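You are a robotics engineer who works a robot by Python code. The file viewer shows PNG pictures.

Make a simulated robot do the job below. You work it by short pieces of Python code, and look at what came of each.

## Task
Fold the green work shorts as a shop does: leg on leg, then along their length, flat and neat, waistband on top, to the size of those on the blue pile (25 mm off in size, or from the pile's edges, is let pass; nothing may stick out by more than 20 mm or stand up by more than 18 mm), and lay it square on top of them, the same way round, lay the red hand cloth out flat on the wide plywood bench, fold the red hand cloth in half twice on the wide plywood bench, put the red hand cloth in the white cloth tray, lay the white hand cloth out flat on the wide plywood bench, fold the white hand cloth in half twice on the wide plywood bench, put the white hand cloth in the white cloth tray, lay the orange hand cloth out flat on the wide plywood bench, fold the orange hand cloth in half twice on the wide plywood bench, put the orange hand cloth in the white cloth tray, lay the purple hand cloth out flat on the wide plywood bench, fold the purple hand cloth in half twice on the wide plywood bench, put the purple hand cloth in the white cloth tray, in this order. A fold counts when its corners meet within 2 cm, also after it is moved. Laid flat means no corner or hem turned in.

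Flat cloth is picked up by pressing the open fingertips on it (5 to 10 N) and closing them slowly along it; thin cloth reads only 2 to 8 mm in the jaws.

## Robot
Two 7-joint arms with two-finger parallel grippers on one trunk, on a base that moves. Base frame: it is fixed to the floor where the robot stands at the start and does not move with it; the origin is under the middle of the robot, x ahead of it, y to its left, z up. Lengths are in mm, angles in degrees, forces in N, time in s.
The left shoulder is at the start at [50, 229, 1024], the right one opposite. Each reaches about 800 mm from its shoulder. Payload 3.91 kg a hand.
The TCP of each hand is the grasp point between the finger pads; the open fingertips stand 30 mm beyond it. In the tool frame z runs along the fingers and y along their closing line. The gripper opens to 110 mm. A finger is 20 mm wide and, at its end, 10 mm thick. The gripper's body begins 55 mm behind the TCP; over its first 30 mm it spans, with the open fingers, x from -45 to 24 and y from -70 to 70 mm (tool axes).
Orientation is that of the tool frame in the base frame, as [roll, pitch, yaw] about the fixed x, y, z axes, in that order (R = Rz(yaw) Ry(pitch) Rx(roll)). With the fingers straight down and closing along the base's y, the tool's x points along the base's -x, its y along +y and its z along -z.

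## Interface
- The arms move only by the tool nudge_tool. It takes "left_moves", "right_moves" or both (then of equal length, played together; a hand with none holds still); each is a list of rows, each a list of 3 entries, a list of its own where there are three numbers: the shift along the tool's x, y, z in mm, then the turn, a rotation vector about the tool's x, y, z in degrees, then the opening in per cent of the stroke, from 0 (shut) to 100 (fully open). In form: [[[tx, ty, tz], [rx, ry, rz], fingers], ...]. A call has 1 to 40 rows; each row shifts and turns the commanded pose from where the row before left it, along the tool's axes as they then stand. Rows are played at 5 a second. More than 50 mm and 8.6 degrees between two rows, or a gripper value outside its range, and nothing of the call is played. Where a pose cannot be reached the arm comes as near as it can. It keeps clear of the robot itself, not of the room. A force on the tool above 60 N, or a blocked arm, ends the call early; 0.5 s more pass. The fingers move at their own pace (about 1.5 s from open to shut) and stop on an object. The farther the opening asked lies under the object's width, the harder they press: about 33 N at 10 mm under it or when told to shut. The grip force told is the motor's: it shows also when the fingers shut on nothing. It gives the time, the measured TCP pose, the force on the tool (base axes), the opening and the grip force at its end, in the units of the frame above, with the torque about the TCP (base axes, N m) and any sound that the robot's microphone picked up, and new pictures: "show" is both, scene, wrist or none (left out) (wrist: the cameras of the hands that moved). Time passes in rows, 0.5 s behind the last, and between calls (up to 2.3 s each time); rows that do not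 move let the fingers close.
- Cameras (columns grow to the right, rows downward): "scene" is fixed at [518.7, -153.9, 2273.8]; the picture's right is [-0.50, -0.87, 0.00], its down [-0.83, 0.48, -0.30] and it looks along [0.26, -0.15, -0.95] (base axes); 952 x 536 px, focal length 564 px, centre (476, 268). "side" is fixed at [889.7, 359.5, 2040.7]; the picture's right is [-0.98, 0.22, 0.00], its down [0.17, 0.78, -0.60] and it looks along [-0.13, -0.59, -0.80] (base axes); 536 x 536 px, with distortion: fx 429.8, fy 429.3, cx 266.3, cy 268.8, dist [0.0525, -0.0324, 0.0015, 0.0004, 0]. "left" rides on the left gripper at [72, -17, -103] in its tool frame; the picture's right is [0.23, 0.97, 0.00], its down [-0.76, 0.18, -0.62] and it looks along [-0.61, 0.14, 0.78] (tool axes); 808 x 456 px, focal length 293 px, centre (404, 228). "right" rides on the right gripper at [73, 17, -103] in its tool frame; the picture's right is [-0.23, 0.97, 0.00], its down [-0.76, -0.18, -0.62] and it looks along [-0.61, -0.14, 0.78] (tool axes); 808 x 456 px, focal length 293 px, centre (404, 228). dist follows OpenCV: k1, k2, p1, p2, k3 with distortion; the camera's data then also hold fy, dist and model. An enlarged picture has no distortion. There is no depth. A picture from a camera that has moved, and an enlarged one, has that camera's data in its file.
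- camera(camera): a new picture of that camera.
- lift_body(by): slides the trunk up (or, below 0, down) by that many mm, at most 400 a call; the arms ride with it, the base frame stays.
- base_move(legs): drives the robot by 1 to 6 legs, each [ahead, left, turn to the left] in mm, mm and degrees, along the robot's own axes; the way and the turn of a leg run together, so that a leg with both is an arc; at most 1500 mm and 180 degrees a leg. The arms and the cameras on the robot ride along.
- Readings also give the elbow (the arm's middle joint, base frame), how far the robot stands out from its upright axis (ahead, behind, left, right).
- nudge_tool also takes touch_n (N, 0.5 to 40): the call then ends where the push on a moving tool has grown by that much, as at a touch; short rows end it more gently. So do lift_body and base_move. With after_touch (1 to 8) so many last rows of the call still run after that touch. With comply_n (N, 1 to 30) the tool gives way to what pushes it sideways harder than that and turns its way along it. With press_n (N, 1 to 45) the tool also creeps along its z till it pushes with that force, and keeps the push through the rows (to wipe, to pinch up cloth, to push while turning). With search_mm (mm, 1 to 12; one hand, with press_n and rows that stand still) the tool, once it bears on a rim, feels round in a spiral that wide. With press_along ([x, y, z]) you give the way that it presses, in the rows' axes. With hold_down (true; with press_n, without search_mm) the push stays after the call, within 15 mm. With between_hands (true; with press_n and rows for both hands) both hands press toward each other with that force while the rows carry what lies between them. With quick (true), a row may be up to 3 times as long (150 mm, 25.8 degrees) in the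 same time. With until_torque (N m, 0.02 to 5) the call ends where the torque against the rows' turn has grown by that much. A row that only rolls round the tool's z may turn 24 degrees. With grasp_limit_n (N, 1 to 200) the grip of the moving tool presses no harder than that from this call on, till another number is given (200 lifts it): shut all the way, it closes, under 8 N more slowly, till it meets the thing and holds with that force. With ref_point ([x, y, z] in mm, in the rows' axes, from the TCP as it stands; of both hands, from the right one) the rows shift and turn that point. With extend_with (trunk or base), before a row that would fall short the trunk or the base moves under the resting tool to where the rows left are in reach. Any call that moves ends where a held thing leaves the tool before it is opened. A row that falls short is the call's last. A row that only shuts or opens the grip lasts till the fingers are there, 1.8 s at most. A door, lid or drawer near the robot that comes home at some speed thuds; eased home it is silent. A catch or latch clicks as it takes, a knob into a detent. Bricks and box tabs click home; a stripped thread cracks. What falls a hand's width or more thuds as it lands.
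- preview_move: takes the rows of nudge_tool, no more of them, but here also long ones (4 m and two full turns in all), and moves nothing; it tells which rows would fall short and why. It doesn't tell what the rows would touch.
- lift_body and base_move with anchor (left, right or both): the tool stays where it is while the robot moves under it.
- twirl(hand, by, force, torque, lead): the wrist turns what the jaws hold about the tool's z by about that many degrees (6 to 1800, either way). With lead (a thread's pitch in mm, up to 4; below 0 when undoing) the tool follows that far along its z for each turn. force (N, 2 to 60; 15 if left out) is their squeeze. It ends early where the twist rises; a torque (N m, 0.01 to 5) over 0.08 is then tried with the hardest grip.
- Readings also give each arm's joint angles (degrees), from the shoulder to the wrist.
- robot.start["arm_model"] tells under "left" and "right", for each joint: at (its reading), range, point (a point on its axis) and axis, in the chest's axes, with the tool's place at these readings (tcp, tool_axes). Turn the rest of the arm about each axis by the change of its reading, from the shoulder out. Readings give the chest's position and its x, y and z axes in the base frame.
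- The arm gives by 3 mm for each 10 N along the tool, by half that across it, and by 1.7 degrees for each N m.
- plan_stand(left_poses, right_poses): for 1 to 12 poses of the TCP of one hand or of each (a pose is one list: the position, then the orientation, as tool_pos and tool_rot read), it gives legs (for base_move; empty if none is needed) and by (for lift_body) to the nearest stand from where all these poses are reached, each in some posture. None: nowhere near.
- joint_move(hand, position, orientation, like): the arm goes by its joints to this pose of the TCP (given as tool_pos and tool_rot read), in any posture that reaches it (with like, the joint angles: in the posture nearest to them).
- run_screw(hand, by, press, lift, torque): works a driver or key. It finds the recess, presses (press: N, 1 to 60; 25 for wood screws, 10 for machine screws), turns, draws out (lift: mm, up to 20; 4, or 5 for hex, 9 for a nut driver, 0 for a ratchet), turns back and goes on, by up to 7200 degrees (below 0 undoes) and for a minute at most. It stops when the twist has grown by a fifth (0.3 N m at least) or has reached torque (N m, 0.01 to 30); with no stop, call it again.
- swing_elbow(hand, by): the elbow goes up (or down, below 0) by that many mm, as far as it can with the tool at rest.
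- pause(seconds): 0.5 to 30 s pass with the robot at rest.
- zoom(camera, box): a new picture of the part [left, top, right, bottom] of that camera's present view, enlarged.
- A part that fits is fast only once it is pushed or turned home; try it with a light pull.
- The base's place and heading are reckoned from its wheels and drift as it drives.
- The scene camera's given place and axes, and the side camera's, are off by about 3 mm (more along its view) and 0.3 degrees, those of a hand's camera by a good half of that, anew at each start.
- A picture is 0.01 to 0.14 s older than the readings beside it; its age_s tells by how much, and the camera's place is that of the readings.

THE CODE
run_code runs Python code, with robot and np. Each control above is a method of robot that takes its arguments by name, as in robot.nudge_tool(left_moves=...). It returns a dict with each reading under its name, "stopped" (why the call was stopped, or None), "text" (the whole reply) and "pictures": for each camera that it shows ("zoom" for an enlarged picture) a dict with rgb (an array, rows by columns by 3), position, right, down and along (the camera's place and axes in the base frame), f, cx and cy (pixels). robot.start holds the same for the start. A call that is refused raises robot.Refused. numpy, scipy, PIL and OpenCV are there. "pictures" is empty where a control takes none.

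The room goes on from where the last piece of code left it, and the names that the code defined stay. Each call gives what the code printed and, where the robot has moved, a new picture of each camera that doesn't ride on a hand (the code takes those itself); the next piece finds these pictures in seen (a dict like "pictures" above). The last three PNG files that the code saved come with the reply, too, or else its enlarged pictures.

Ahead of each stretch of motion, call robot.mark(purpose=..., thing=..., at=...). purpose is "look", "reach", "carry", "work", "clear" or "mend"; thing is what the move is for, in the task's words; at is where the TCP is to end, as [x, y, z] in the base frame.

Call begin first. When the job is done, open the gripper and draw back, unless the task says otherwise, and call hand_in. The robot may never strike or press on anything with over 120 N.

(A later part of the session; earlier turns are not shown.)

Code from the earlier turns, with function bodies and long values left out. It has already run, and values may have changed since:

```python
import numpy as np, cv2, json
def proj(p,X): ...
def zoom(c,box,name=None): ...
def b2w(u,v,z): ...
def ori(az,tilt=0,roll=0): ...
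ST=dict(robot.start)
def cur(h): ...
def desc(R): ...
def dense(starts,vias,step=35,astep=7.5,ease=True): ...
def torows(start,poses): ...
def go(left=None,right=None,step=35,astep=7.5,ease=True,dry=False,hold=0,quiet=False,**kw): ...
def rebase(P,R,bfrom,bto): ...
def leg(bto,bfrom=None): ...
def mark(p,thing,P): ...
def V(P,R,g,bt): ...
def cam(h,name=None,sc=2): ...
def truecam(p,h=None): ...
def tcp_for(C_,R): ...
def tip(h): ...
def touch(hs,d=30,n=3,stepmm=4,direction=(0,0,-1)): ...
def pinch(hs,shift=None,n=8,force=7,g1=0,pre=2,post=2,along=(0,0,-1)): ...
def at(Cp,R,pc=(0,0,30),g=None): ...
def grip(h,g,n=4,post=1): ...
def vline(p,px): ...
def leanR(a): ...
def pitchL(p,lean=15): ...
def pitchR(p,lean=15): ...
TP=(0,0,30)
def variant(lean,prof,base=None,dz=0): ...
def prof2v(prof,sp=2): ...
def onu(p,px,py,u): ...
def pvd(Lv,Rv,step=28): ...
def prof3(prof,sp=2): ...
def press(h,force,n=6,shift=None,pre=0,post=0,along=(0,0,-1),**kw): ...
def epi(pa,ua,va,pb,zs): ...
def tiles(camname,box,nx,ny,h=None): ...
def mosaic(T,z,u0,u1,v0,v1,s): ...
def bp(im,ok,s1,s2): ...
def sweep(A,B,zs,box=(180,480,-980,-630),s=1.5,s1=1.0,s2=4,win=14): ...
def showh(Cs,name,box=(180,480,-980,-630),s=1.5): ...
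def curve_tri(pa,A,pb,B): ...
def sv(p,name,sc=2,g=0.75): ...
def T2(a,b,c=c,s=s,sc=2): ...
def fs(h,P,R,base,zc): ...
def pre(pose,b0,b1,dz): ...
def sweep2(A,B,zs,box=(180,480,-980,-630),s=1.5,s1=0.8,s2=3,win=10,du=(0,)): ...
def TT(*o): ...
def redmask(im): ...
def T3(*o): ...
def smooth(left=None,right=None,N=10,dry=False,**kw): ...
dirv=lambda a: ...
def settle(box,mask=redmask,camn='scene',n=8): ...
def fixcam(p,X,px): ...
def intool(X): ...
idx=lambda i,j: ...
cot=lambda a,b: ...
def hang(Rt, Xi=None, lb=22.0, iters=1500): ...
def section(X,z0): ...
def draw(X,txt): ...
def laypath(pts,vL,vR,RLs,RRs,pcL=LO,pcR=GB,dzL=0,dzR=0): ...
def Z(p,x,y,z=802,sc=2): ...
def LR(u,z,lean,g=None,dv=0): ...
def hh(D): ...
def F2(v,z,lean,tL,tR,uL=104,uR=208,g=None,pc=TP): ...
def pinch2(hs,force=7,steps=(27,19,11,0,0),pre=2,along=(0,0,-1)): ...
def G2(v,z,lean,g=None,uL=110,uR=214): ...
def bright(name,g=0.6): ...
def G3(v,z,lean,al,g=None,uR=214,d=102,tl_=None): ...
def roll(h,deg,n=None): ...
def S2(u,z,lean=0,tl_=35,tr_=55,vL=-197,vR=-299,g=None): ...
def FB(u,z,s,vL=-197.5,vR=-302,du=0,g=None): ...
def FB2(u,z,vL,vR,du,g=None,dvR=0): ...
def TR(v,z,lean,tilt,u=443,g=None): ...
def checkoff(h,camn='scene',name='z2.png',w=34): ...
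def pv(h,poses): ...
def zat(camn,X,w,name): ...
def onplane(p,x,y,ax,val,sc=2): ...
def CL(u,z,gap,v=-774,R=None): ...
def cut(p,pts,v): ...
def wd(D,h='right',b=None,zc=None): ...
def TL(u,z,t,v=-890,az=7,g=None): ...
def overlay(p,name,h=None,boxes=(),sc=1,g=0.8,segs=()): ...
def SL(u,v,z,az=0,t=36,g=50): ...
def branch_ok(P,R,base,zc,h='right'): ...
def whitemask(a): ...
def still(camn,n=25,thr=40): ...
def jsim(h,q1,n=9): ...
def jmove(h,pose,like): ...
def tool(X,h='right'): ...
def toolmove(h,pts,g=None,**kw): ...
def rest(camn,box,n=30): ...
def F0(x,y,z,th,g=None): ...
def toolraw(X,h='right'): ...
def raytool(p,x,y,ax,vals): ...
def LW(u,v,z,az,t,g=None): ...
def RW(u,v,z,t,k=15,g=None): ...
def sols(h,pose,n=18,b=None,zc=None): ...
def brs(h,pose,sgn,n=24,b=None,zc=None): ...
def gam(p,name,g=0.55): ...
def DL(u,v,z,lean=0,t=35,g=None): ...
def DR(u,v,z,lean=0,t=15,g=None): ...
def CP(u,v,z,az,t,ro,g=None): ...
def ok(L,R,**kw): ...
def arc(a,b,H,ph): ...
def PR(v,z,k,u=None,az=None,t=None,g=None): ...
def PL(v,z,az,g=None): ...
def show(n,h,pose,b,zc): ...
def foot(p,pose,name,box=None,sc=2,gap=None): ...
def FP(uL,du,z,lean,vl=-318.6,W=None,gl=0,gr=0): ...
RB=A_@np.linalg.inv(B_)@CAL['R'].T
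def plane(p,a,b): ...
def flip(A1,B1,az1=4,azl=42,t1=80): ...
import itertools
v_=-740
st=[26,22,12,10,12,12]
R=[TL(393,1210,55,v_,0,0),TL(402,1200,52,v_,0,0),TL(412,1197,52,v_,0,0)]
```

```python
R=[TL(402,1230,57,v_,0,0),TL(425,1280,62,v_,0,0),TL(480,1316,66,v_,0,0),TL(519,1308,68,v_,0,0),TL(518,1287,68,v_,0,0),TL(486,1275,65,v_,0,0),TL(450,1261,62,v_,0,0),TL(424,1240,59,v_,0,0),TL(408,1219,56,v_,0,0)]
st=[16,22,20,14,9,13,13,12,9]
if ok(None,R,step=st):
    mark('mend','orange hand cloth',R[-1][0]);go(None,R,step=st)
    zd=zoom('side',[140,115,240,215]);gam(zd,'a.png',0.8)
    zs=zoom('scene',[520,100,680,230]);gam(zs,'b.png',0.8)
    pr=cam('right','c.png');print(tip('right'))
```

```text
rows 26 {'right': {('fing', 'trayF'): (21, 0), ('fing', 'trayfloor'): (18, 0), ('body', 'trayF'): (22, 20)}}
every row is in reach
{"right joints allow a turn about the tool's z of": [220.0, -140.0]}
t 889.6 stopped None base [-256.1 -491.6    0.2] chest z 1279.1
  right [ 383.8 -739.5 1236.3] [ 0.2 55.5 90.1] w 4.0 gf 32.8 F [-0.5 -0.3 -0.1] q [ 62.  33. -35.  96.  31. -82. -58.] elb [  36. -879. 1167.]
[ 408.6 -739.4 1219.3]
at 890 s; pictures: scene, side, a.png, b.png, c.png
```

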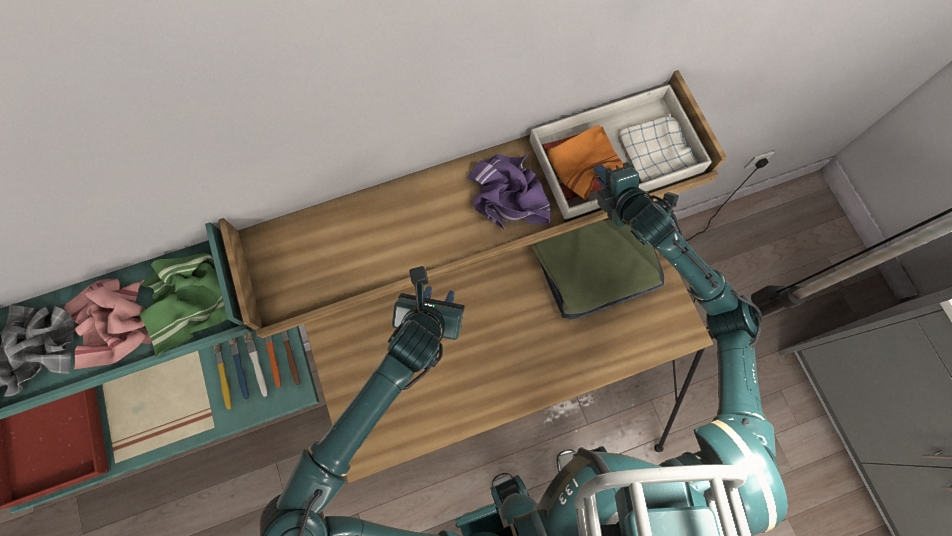

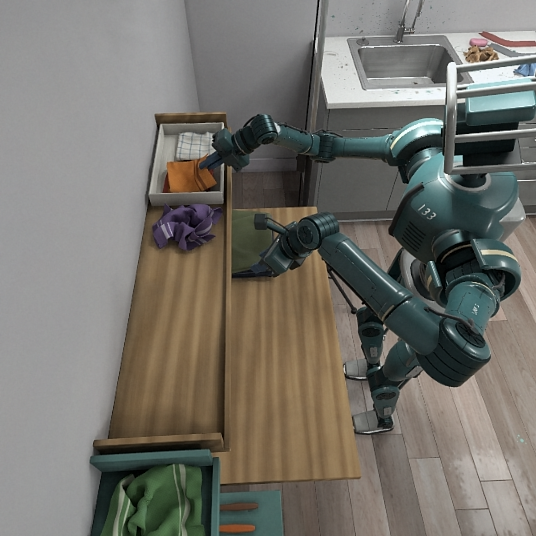

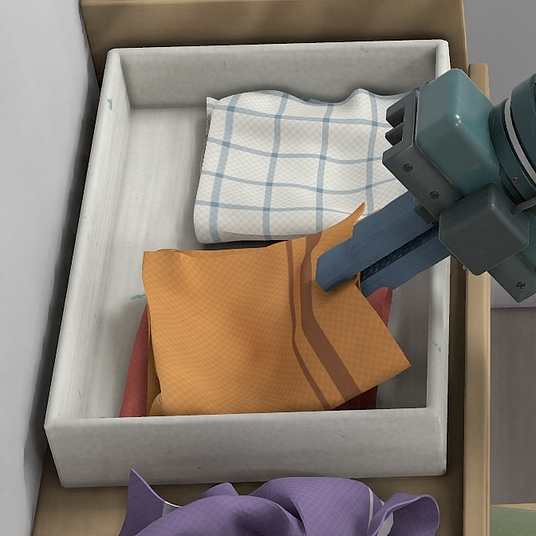

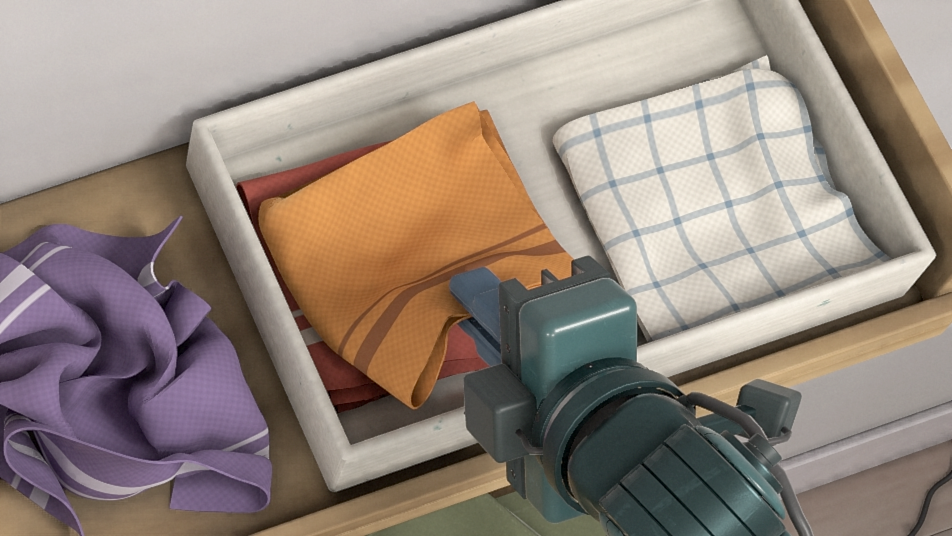

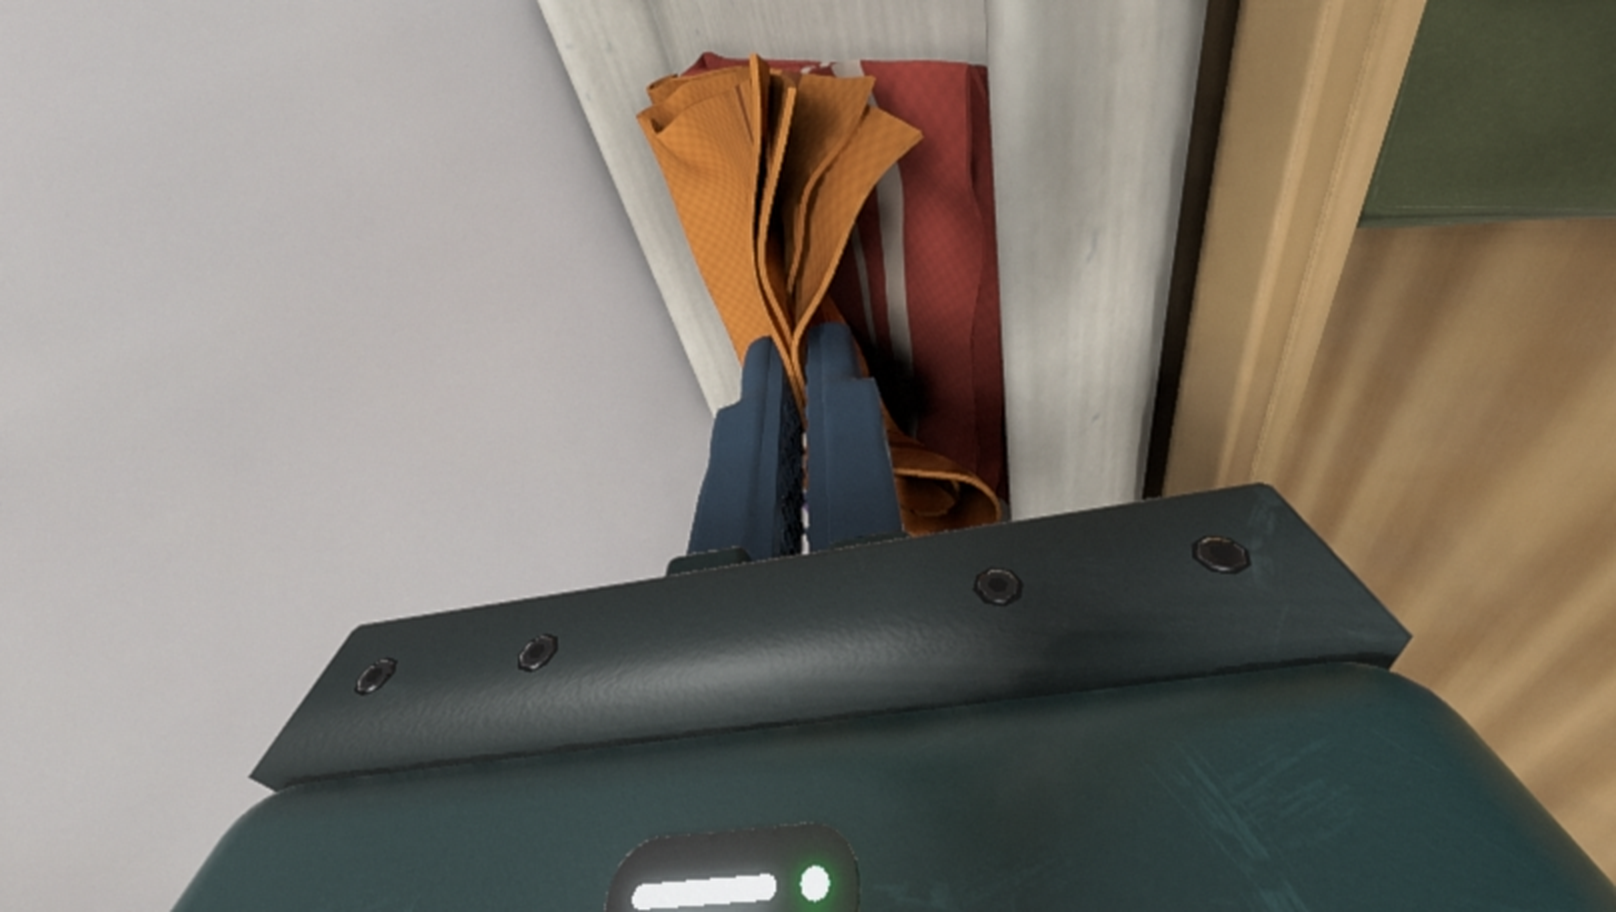

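```python
R=[TL(404,1208,54,v_,-3,0),TL(401,1200,52,v_,-4,0)]
if ok(None,R,step=6):
    mark('carry','orange hand cloth',R[-1][0]);go(None,R,step=6,quiet=True)
    P_,R_=cur('right');T_=tip('right');d=R_[:,2]
    R=[at(T_+[1,0,2],R_,TP,11),at(T_+[1,0,3]-d*6,R_,TP,12),at(T_+[-2,0,4]-d*32,R_,TP,13),at(T_+[-2,0,8]-d*70,R_,TP,16)]
    st=[2,5,9,20]
    if ok(None,R,step=st):
        mark('clear','orange hand cloth',R[-1][0]);go(None,R,step=st)
        zd=zoom('side',[140,115,240,215]);gam(zd,'a.png',0.8)
        zs=zoom('scene',[520,100,680,230]);gam(zs,'b.png',0.8)
        pr=cam('right','c.png');print(tip('right'))
```

```text
rows 5 {'right': {('fing', 'trayF'): (13, 4), ('fing', 'trayfloor'): (16, 4)}}
every row is in reach
{"right joints allow a turn about the tool's z of": [210.0, -140.0]}
rows 10 {'right': {('fing', 'trayF'): (5, 7), ('fing', 'trayfloor'): (14, 1)}}
every row is in reach
{"right joints allow a turn about the tool's z of": [210.0, -140.0]}
t 893.4 stopped None base [-256.1 -491.6    0.2] chest z 1279.5
  right [ 319.3 -734.6 1269.8] [-4.5 52.2 89.6] w 17.7 gf 0.0 F [-0.2 -0.  -0.1] q [  64.   34.  -32.  108.   32. -100.  -51.] elb [  38. -884. 1177.]
[ 343.  -736.5 1251.4]
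at 893 s; pictures: scene, side, a.png, b.png, c.png
```

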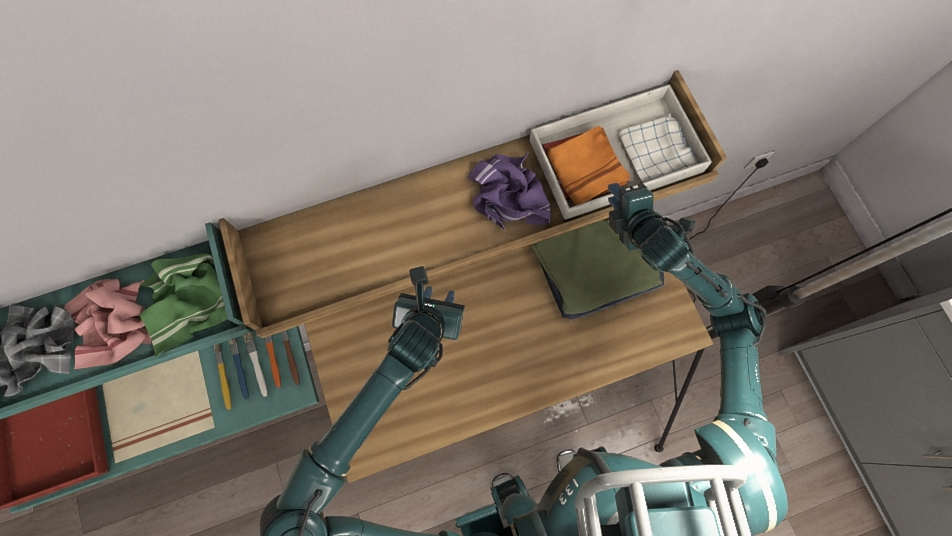

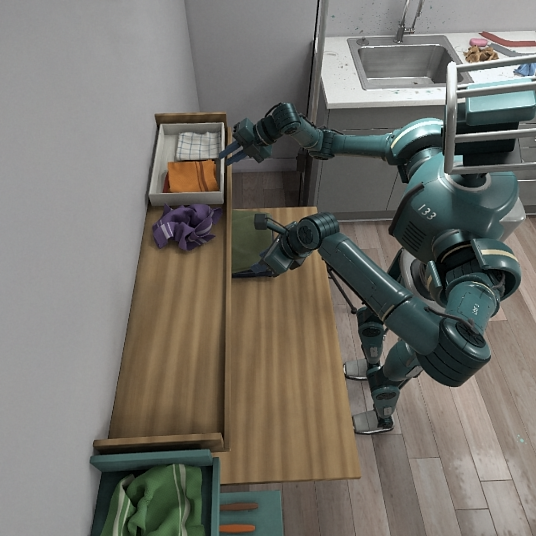

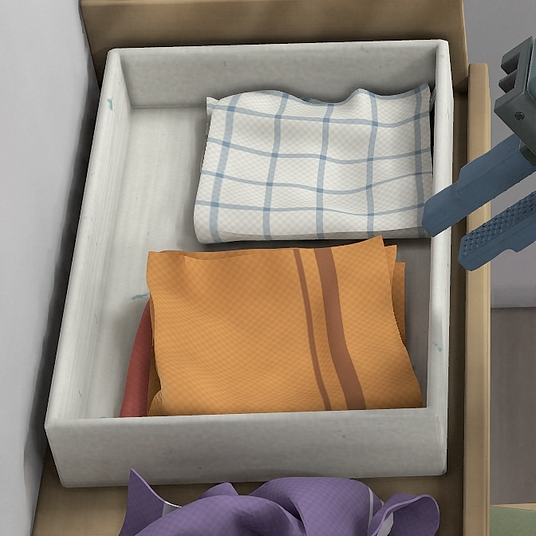

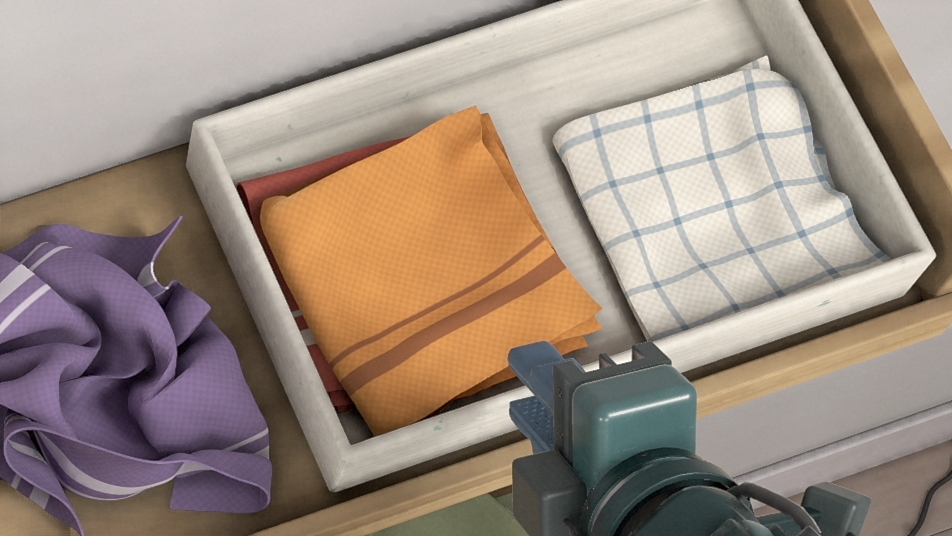

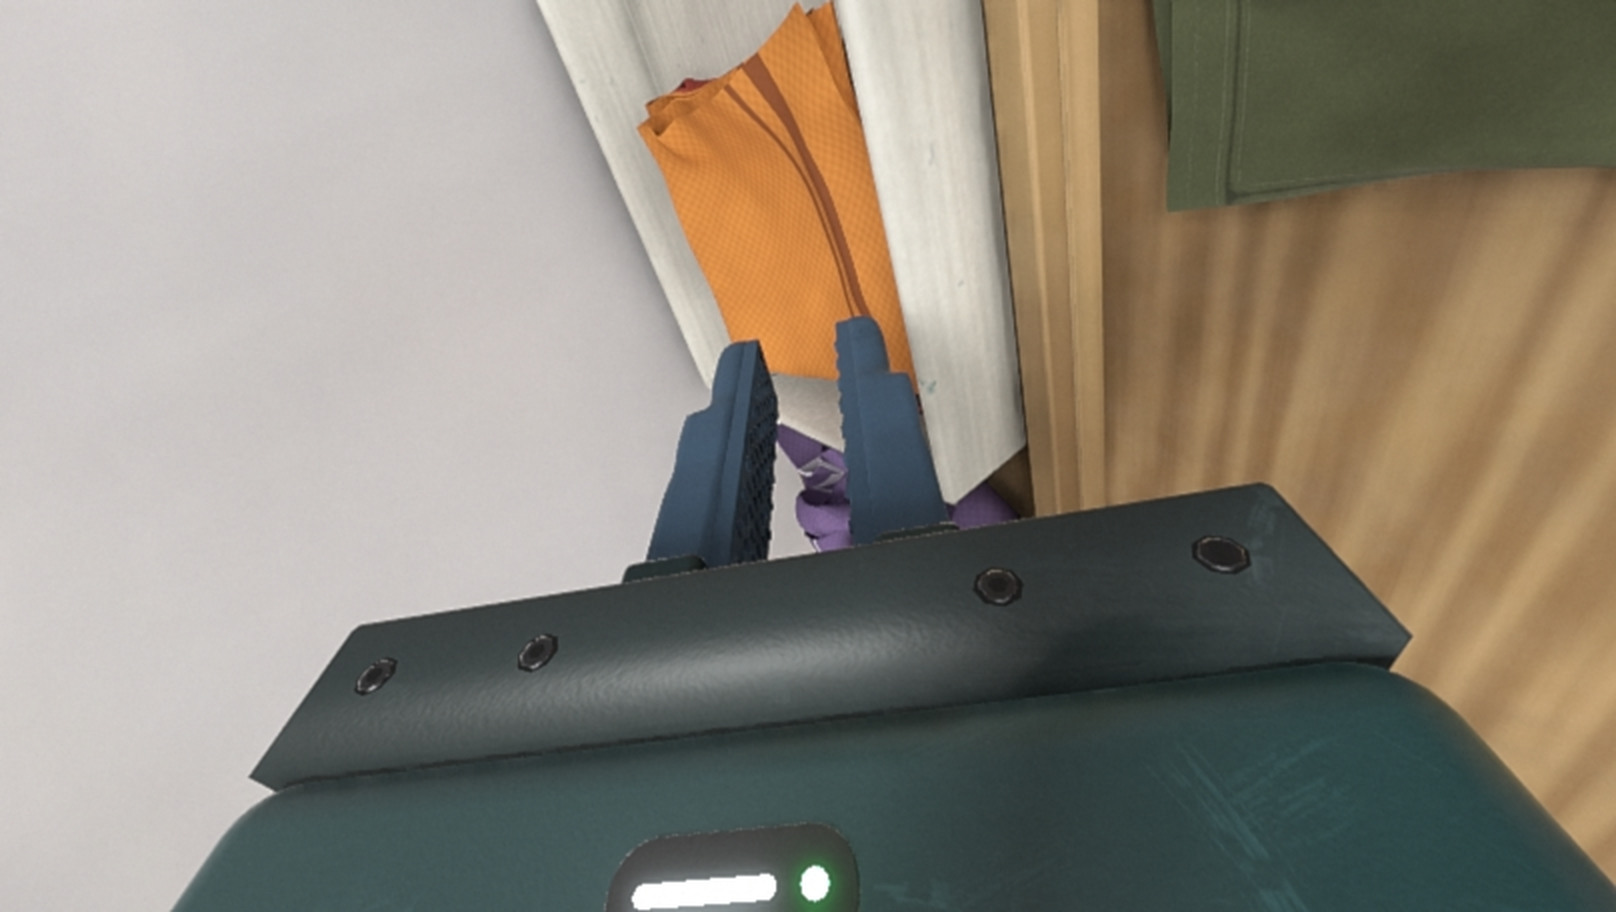

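```python
z1=zat('scene',(372,-803,1198),15,'a.png');z2=zat('side',(372,-803,1198),10,'b.png')
zr=zoom('right',[370,0,450,50]);gam(zr,'c.png',0.8)
```

```text
at 893 s; pictures: a.png, b.png, c.png
```

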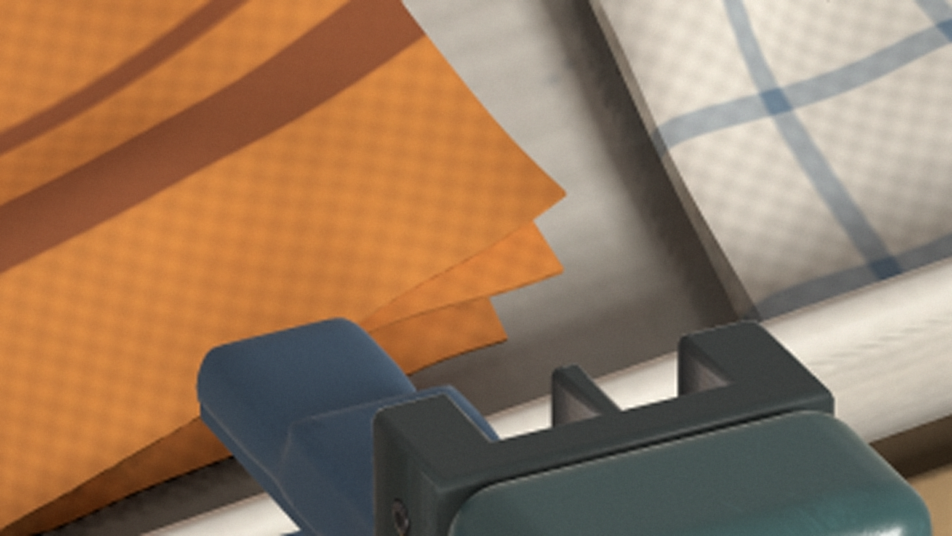

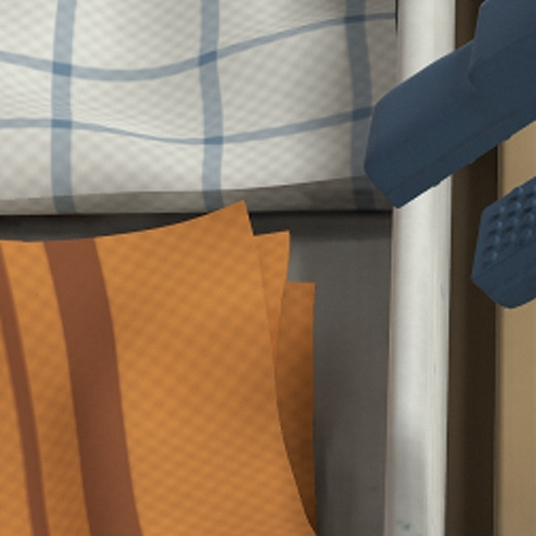

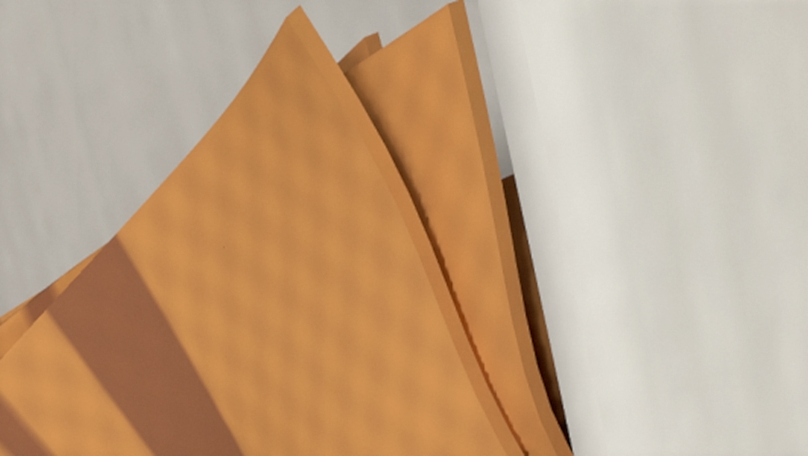

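```python
tz=truecam(zr,'right')
a=T3((z1,567,194,1),(z2,245,200,1));b=T3((z1,564,271,1),(z2,290,231,1));c=T3((z1,508,341,1),(z2,315,283,1));print(a,b,c)
print([round(float(np.linalg.norm(x[0]-y[0])),1) for x,y in itertools.combinations([a,b,c],2)])
print(proj(tz,b2w(*a[0])),proj(tz,b2w(*b[0])),proj(tz,b2w(*c[0])))
print(T3((z1,567,194,1),(tz,297,6,1)),T3((z1,564,271,1),(tz,455,1,1)))
for z in (1196,1200,1204): print('RT',Z(tz,372,33,z,1))
m1=T3((zs,476,105,1),(zd,148,251,1));print(m1,Z(zs,489,113,1203,1))
print('left hem',T3((zs,374,433,1),(zd,424,407,1)))
```

```text
(array([ 376. , -816.4, 1203.4]), [0.3, 0.3]) (array([ 367.9, -813.8, 1197.8]), [0.3, 0.3]) (array([ 363.4, -805.3, 1192.1]), [0.4, 0.4])
[10.2, 20.2, 11.2]
[ 290.9 -137.6] [ 465.8 -143.6] [627.4  -0.3]
(array([ 372.5, -811.5, 1209.3]), [2.0, 2.0]) (array([ 364.3, -808.9, 1204.8]), [1.7, 1.7])
RT [ 381.6 -808.2 1196. ]
RT [ 376.5 -807.9 1200. ]
RT [ 371.4 -807.7 1204. ]
(array([ 504.1, -801.3, 1208.5]), [0.8, 0.8]) [ 499.2 -807.9 1203. ]
left hem (array([ 352.1, -680.9, 1198.3]), [2.1, 2.1])
at 893 s; pictures: none, as the robot has not moved
```

```python
P_,R_=cur('right');hw=ST['right_gripper_width']/2
s=1 if R_[2,1]>0 else -1
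print(T3((z1,200,408,1),(z2,397,208,1)),P_+R_@[-10,s*hw,30])
print(T3((z1,203,357,1),(z2,364,168,1)),P_+R_@[-10,s*(hw+10),30])
print(T3((z1,342,320,1),(z2,378,108,1)),P_+R_@[10,s*(hw+10),30])
print('stripe edge',T3((z1,424,34,1),(z2,95,238,1)),T3((zs,543,236,1),(zd,296,250,1)))
```

```text
(array([ 341. , -732.7, 1267.2]), [0.3, 0.3]) [ 349.1 -726.9 1258.4]
(array([ 345.2, -733. , 1275.2]), [0.7, 0.7]) [ 355.2 -727.3 1266.3]
(array([ 343.7, -751. , 1274.3]), [0.1, 0.1]) [ 353.7 -747.2 1266.4]
stripe edge (array([ 404.4, -809.4, 1201.2]), [0.2, 0.2]) (array([ 423.5, -804.3, 1204.2]), [0.0, 0.0])
at 893 s; pictures: none, as the robot has not moved
```

```python
NE=(0,-s*(hw+10),30)
def ST_(u,v,z,t=42,az=0): return at((u+9,v+5,z-8.5),ori(az,t,90),NE,16)
R=[ST_(375,-785,1240,46),ST_(396,-807,1214),ST_(393,-804,1202),ST_(385,-796,1194),ST_(385,-796,1206),ST_(368,-770,1250,44)]
st=[24,14,6,3,6,20]
if ok(None,R,step=st):
    mark('work','orange hand cloth',R[3][0]);go(None,R[:4],step=st[:4])
    z2=zat('side',(372,-803,1198),10,'a.png')
    go(None,R[4:],step=st[4:])
    z1=zat('scene',(372,-803,1198),15,'b.png');z2=zat('side',(372,-803,1198),10,'c.png')
```

```text
rows 19 {'right': {('fing', 'trayF'): (18, 13), ('fing', 'trayfloor'): (10, 12)}}
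every row is in reach
{"right joints allow a turn about the tool's z of": [300.0, -110.0]}
t 896.9 stopped None base [-256.1 -491.6    0.2] chest z 1279.5
  right [ 388.2 -790.6 1219.1] [ 0.3 42.  90.1] w 17.6 gf 0.1 F [-0.5 -0.2  0.3] q [ 65.  34. -32.  84.  40. -90. -68.] elb [  40. -884. 1185.]
{"right joints allow a turn about the tool's z of": [290.0, -120.0]}
t 898.6 stopped None base [-256.1 -491.6    0.2] chest z 1279.5
  right [ 370.2 -764.7 1276.6] [-0.1 44.  90. ] w 17.7 gf 0.1 F [-0.5 -0.2 -0.3] q [ 71.  32. -32.  88.  40. -97. -64.] elb [  54. -874. 1208.]
at 899 s; pictures: scene, side, a.png, b.png, c.png
```

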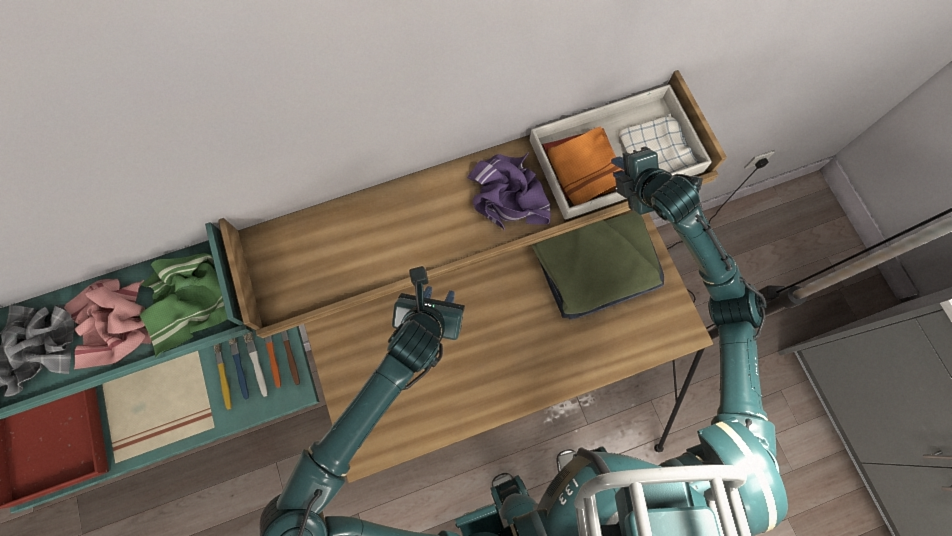

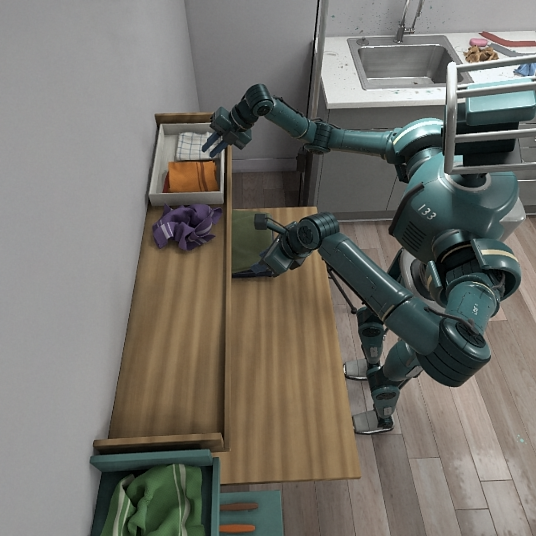

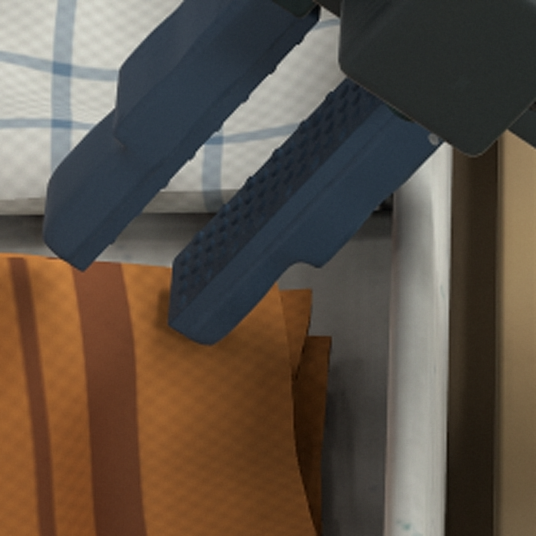

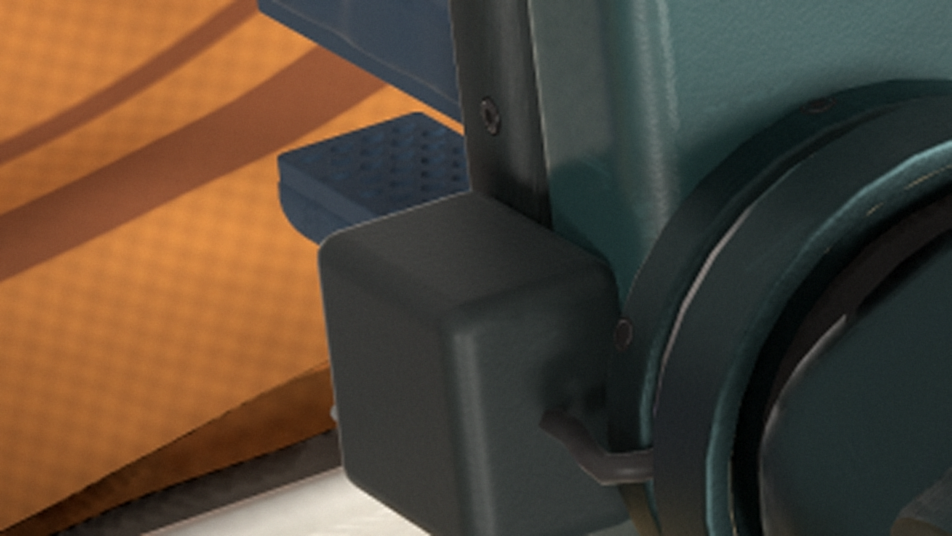

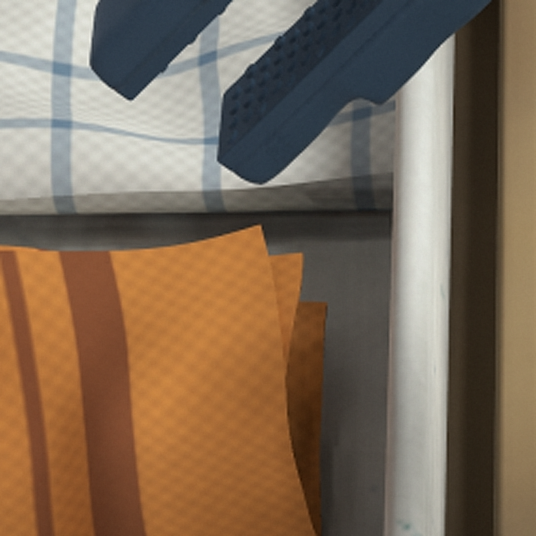

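```python
pr=cam('right','a.png');tr=truecam(pr,'right');px=proj(tr,b2w(378,-803,1190));print(px)
zr=zoom('right',[px[0]-45,px[1]-30,px[0]+45,px[1]+30]);gam(zr,'b.png',0.7)
```

```text
[491.   56.9]
at 899 s; pictures: a.png, b.png
```

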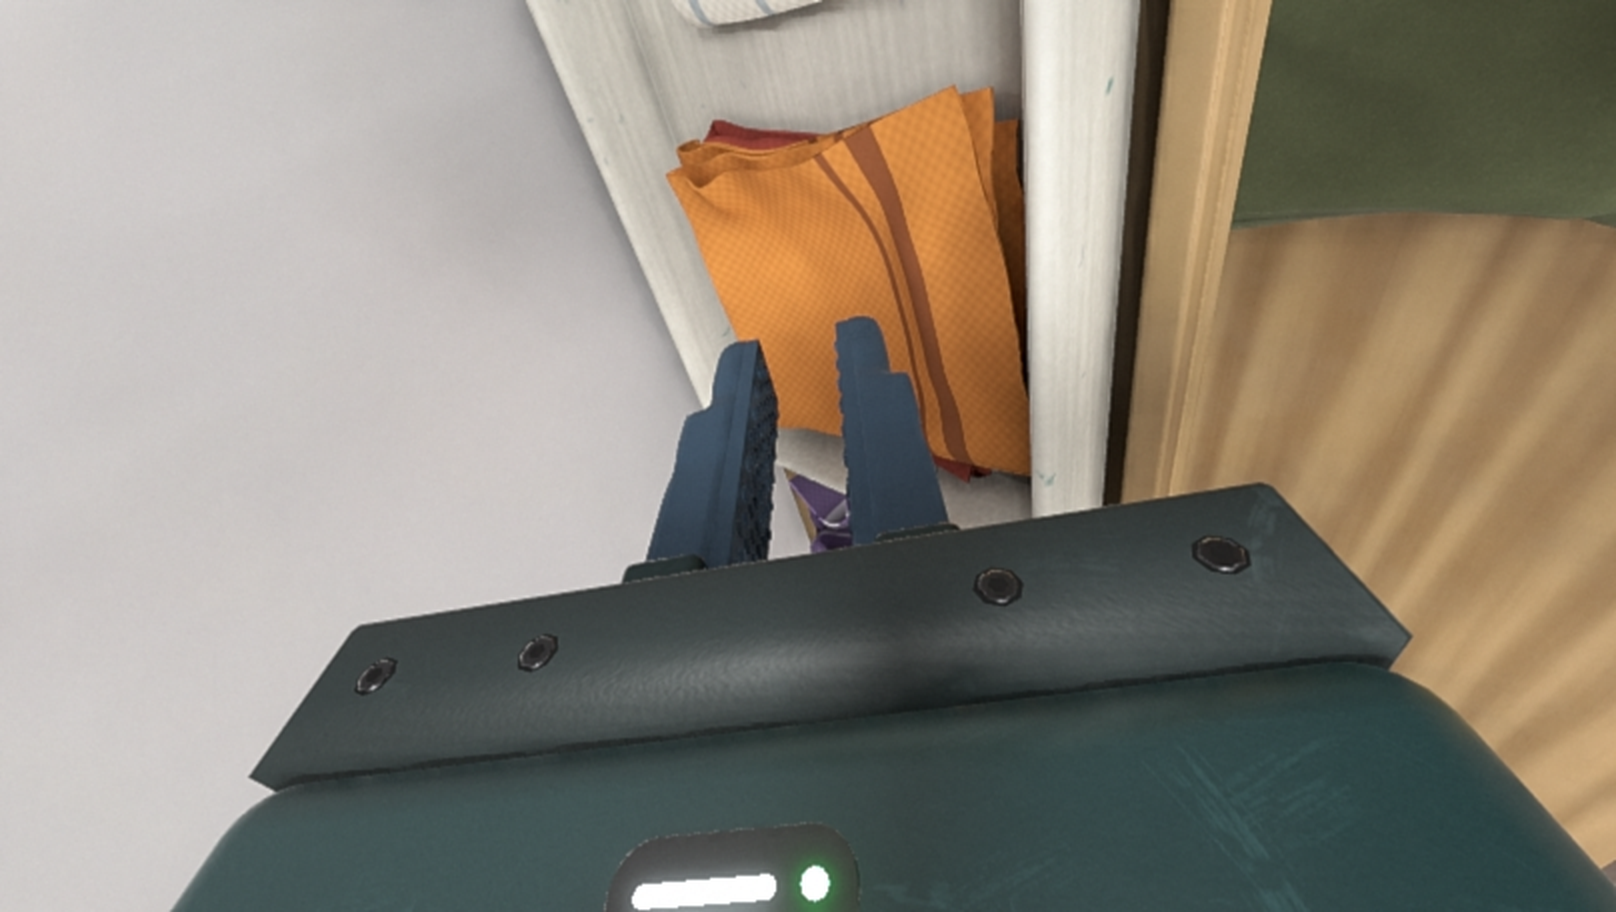

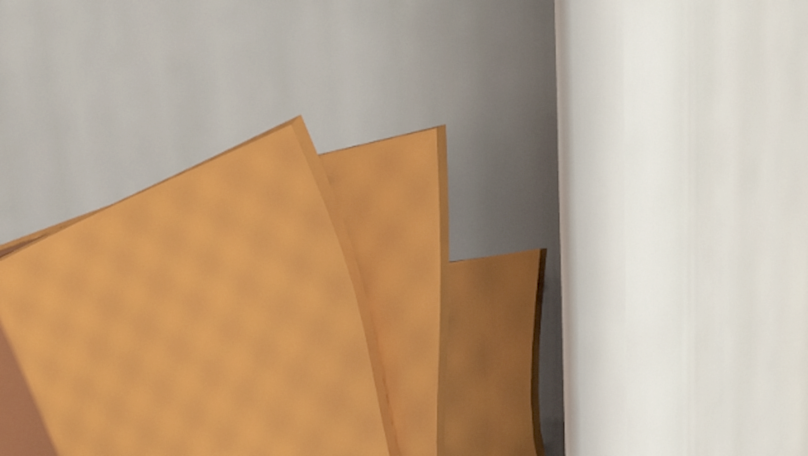

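```python
def fixcam(p,d):
    q=dict(p);q['position']=np.array(p['position'])+RB@np.array(d,float);return q
tz=fixcam(truecam(zr,'right'),(-9,-5,8.5))
a=T3((tz,295,119,1),(z2,262,225,1));b=T3((tz,438,127,1),(z2,303,253,1));c=T3((tz,540,249,1),(z2,326,303,1));print(a,b,c)
print([round(float(np.linalg.norm(x[0]-y[0])),1) for x,y in itertools.combinations([a,b,c],2)])
tf=fixcam(tr,(-9,-5,8.5));zd=zoom('side',[140,115,240,215]);gam(zd,'a.png',0.8)
print('ML',T3((tf,667,174,2),(zd,149,253,1)),Z(tf,678,150,1203))
```

```text
(array([ 374.5, -815.1, 1199.7]), [1.4, 1.4]) (array([ 367.2, -812.7, 1194.5]), [1.3, 1.3]) (array([ 362.9, -803.8, 1189.5]), [1.1, 1.1])
[9.3, 19.1, 11.1]
ML (array([ 504.1, -798.3, 1211.1]), [0.9, 0.9]) [ 504.7 -805.  1203. ]
at 899 s; pictures: a.png
```

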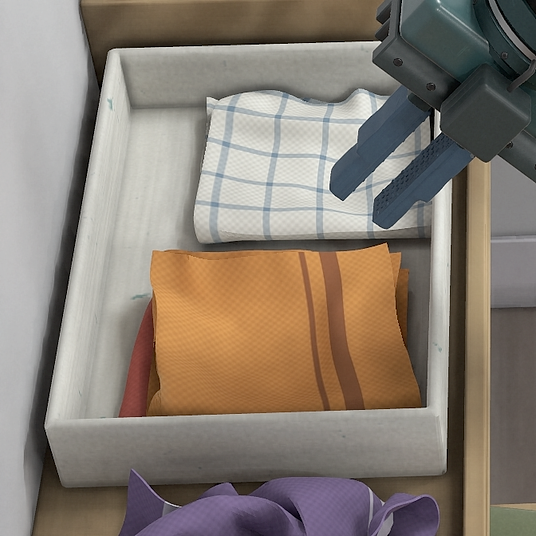

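```python
R=[ST_(404,-796,1216,40),ST_(404,-796,1200,40),ST_(400,-795,1193,40),ST_(380,-790,1193,38),ST_(381,-790,1207,38),ST_(378,-768,1250,42)]
st=[18,8,4,4,6,20]
if ok(None,R,step=st):
    mark('work','orange hand cloth',R[3][0]);go(None,R[:4],step=st[:4])
    z2=zat('side',(372,-803,1198),10,'a.png')
    go(None,R[4:],step=st[4:])
    z2=zat('side',(372,-803,1198),10,'b.png');pr=cam('right','c.png')
```

```text
rows 19 {'right': {('fing', 'trayfloor'): (8, 9), ('body', 'trayF'): (23, 6), ('fing', 'trayF'): (15, 12)}}
every row is in reach
{"right joints allow a turn about the tool's z of": [290.0, -110.0]}
t 901.6 stopped None base [-256.1 -491.6    0.2] chest z 1279.5
  right [ 385.6 -786.  1220.2] [ 0.3 38.2 90.5] w 17.7 gf 0.0 F [-0.7 -0.5 -0.6] q [ 68.  33. -33.  82.  41. -93. -68.] elb [  47. -877. 1193.]
{"right joints allow a turn about the tool's z of": [290.0, -120.0]}
t 903.3 stopped None base [-256.1 -491.6    0.2] chest z 1279.5
  right [ 381.  -761.9 1275.5] [-0.  41.5 89.5] w 17.7 gf 0.1 F [-0.6 -0.4 -0.3] q [ 74.  30. -33.  83.  40. -97. -66.] elb [  61. -865. 1218.]
at 903 s; pictures: scene, side, a.png, b.png, c.png
```

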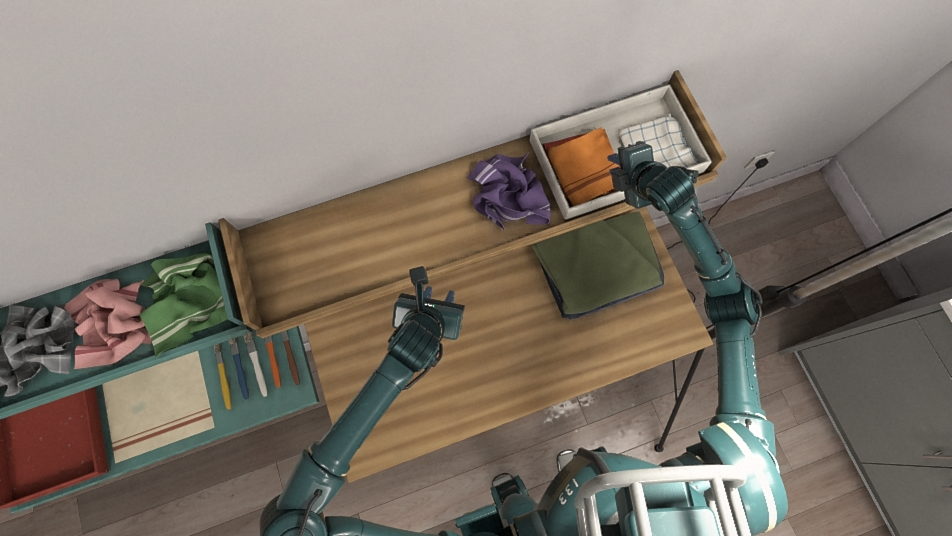

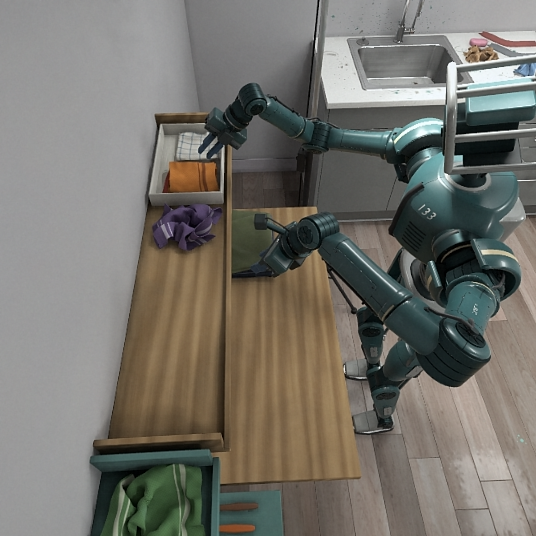

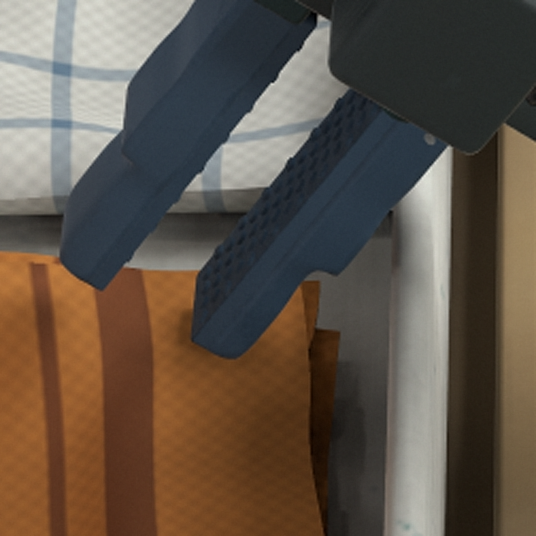

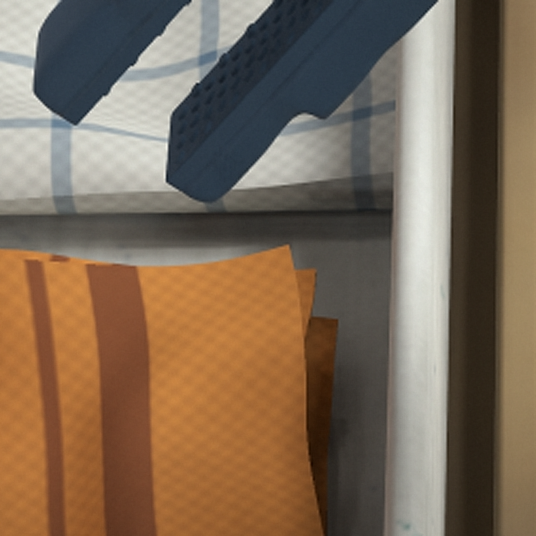

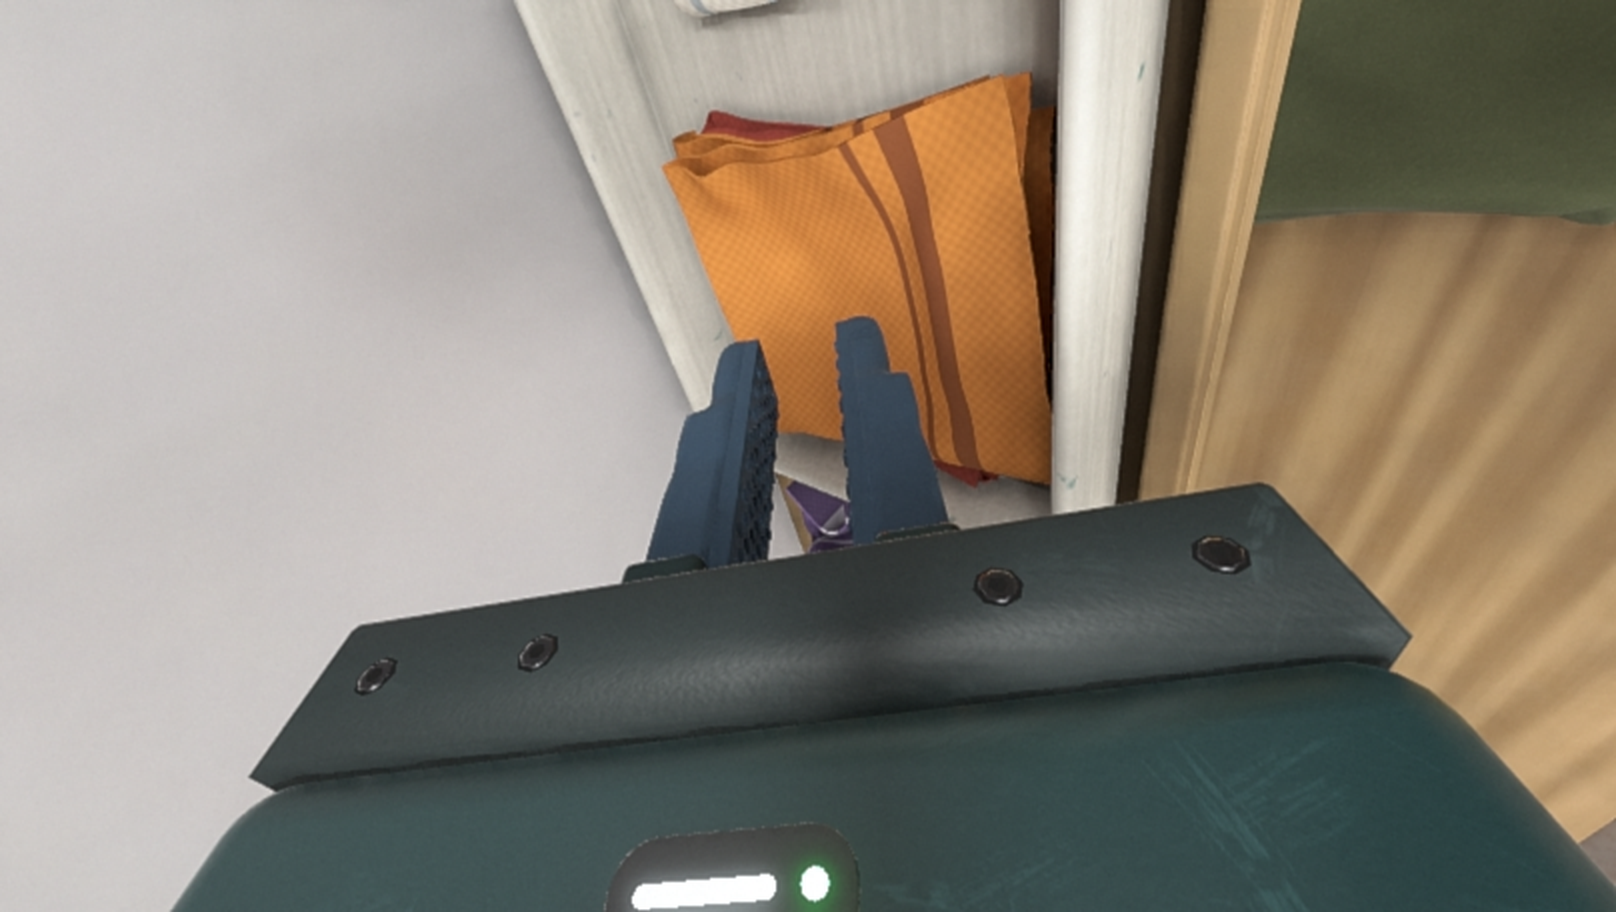

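```python
tr=truecam(pr,'right');px=proj(tr,b2w(378,-803,1190))
zr=zoom('right',[px[0]-40,px[1]-32,px[0]+50,px[1]+28]);gam(zr,'a.png',0.7)
tf=fixcam(tr,(-9,-5,8.5))
a=T3((tf,1001,75,2),(z2,288,245,1));b=T3((tf,1030,72,2),(z2,317,270,1));c=T3((tf,1054,107,2),(z2,338,320,1));print(a,b,c)
print([round(float(np.linalg.norm(x[0]-y[0])),1) for x,y in itertools.combinations([a,b,c],2)])
zo=zoom('scene',[460,135,580,235]);gam(zo,'b.png',0.8)
zo2=zoom('side',[143,185,230,272]);gam(zo2,'c.png',0.8)
```

```text
(array([ 370. , -813.2, 1196.1]), [1.3, 1.3]) (array([ 365. , -812.2, 1190.8]), [1.4, 1.4]) (array([ 361.1, -803.1, 1185.9]), [1.3, 1.3])
[7.4, 16.9, 11.0]
at 903 s; pictures: a.png, b.png, c.png
```

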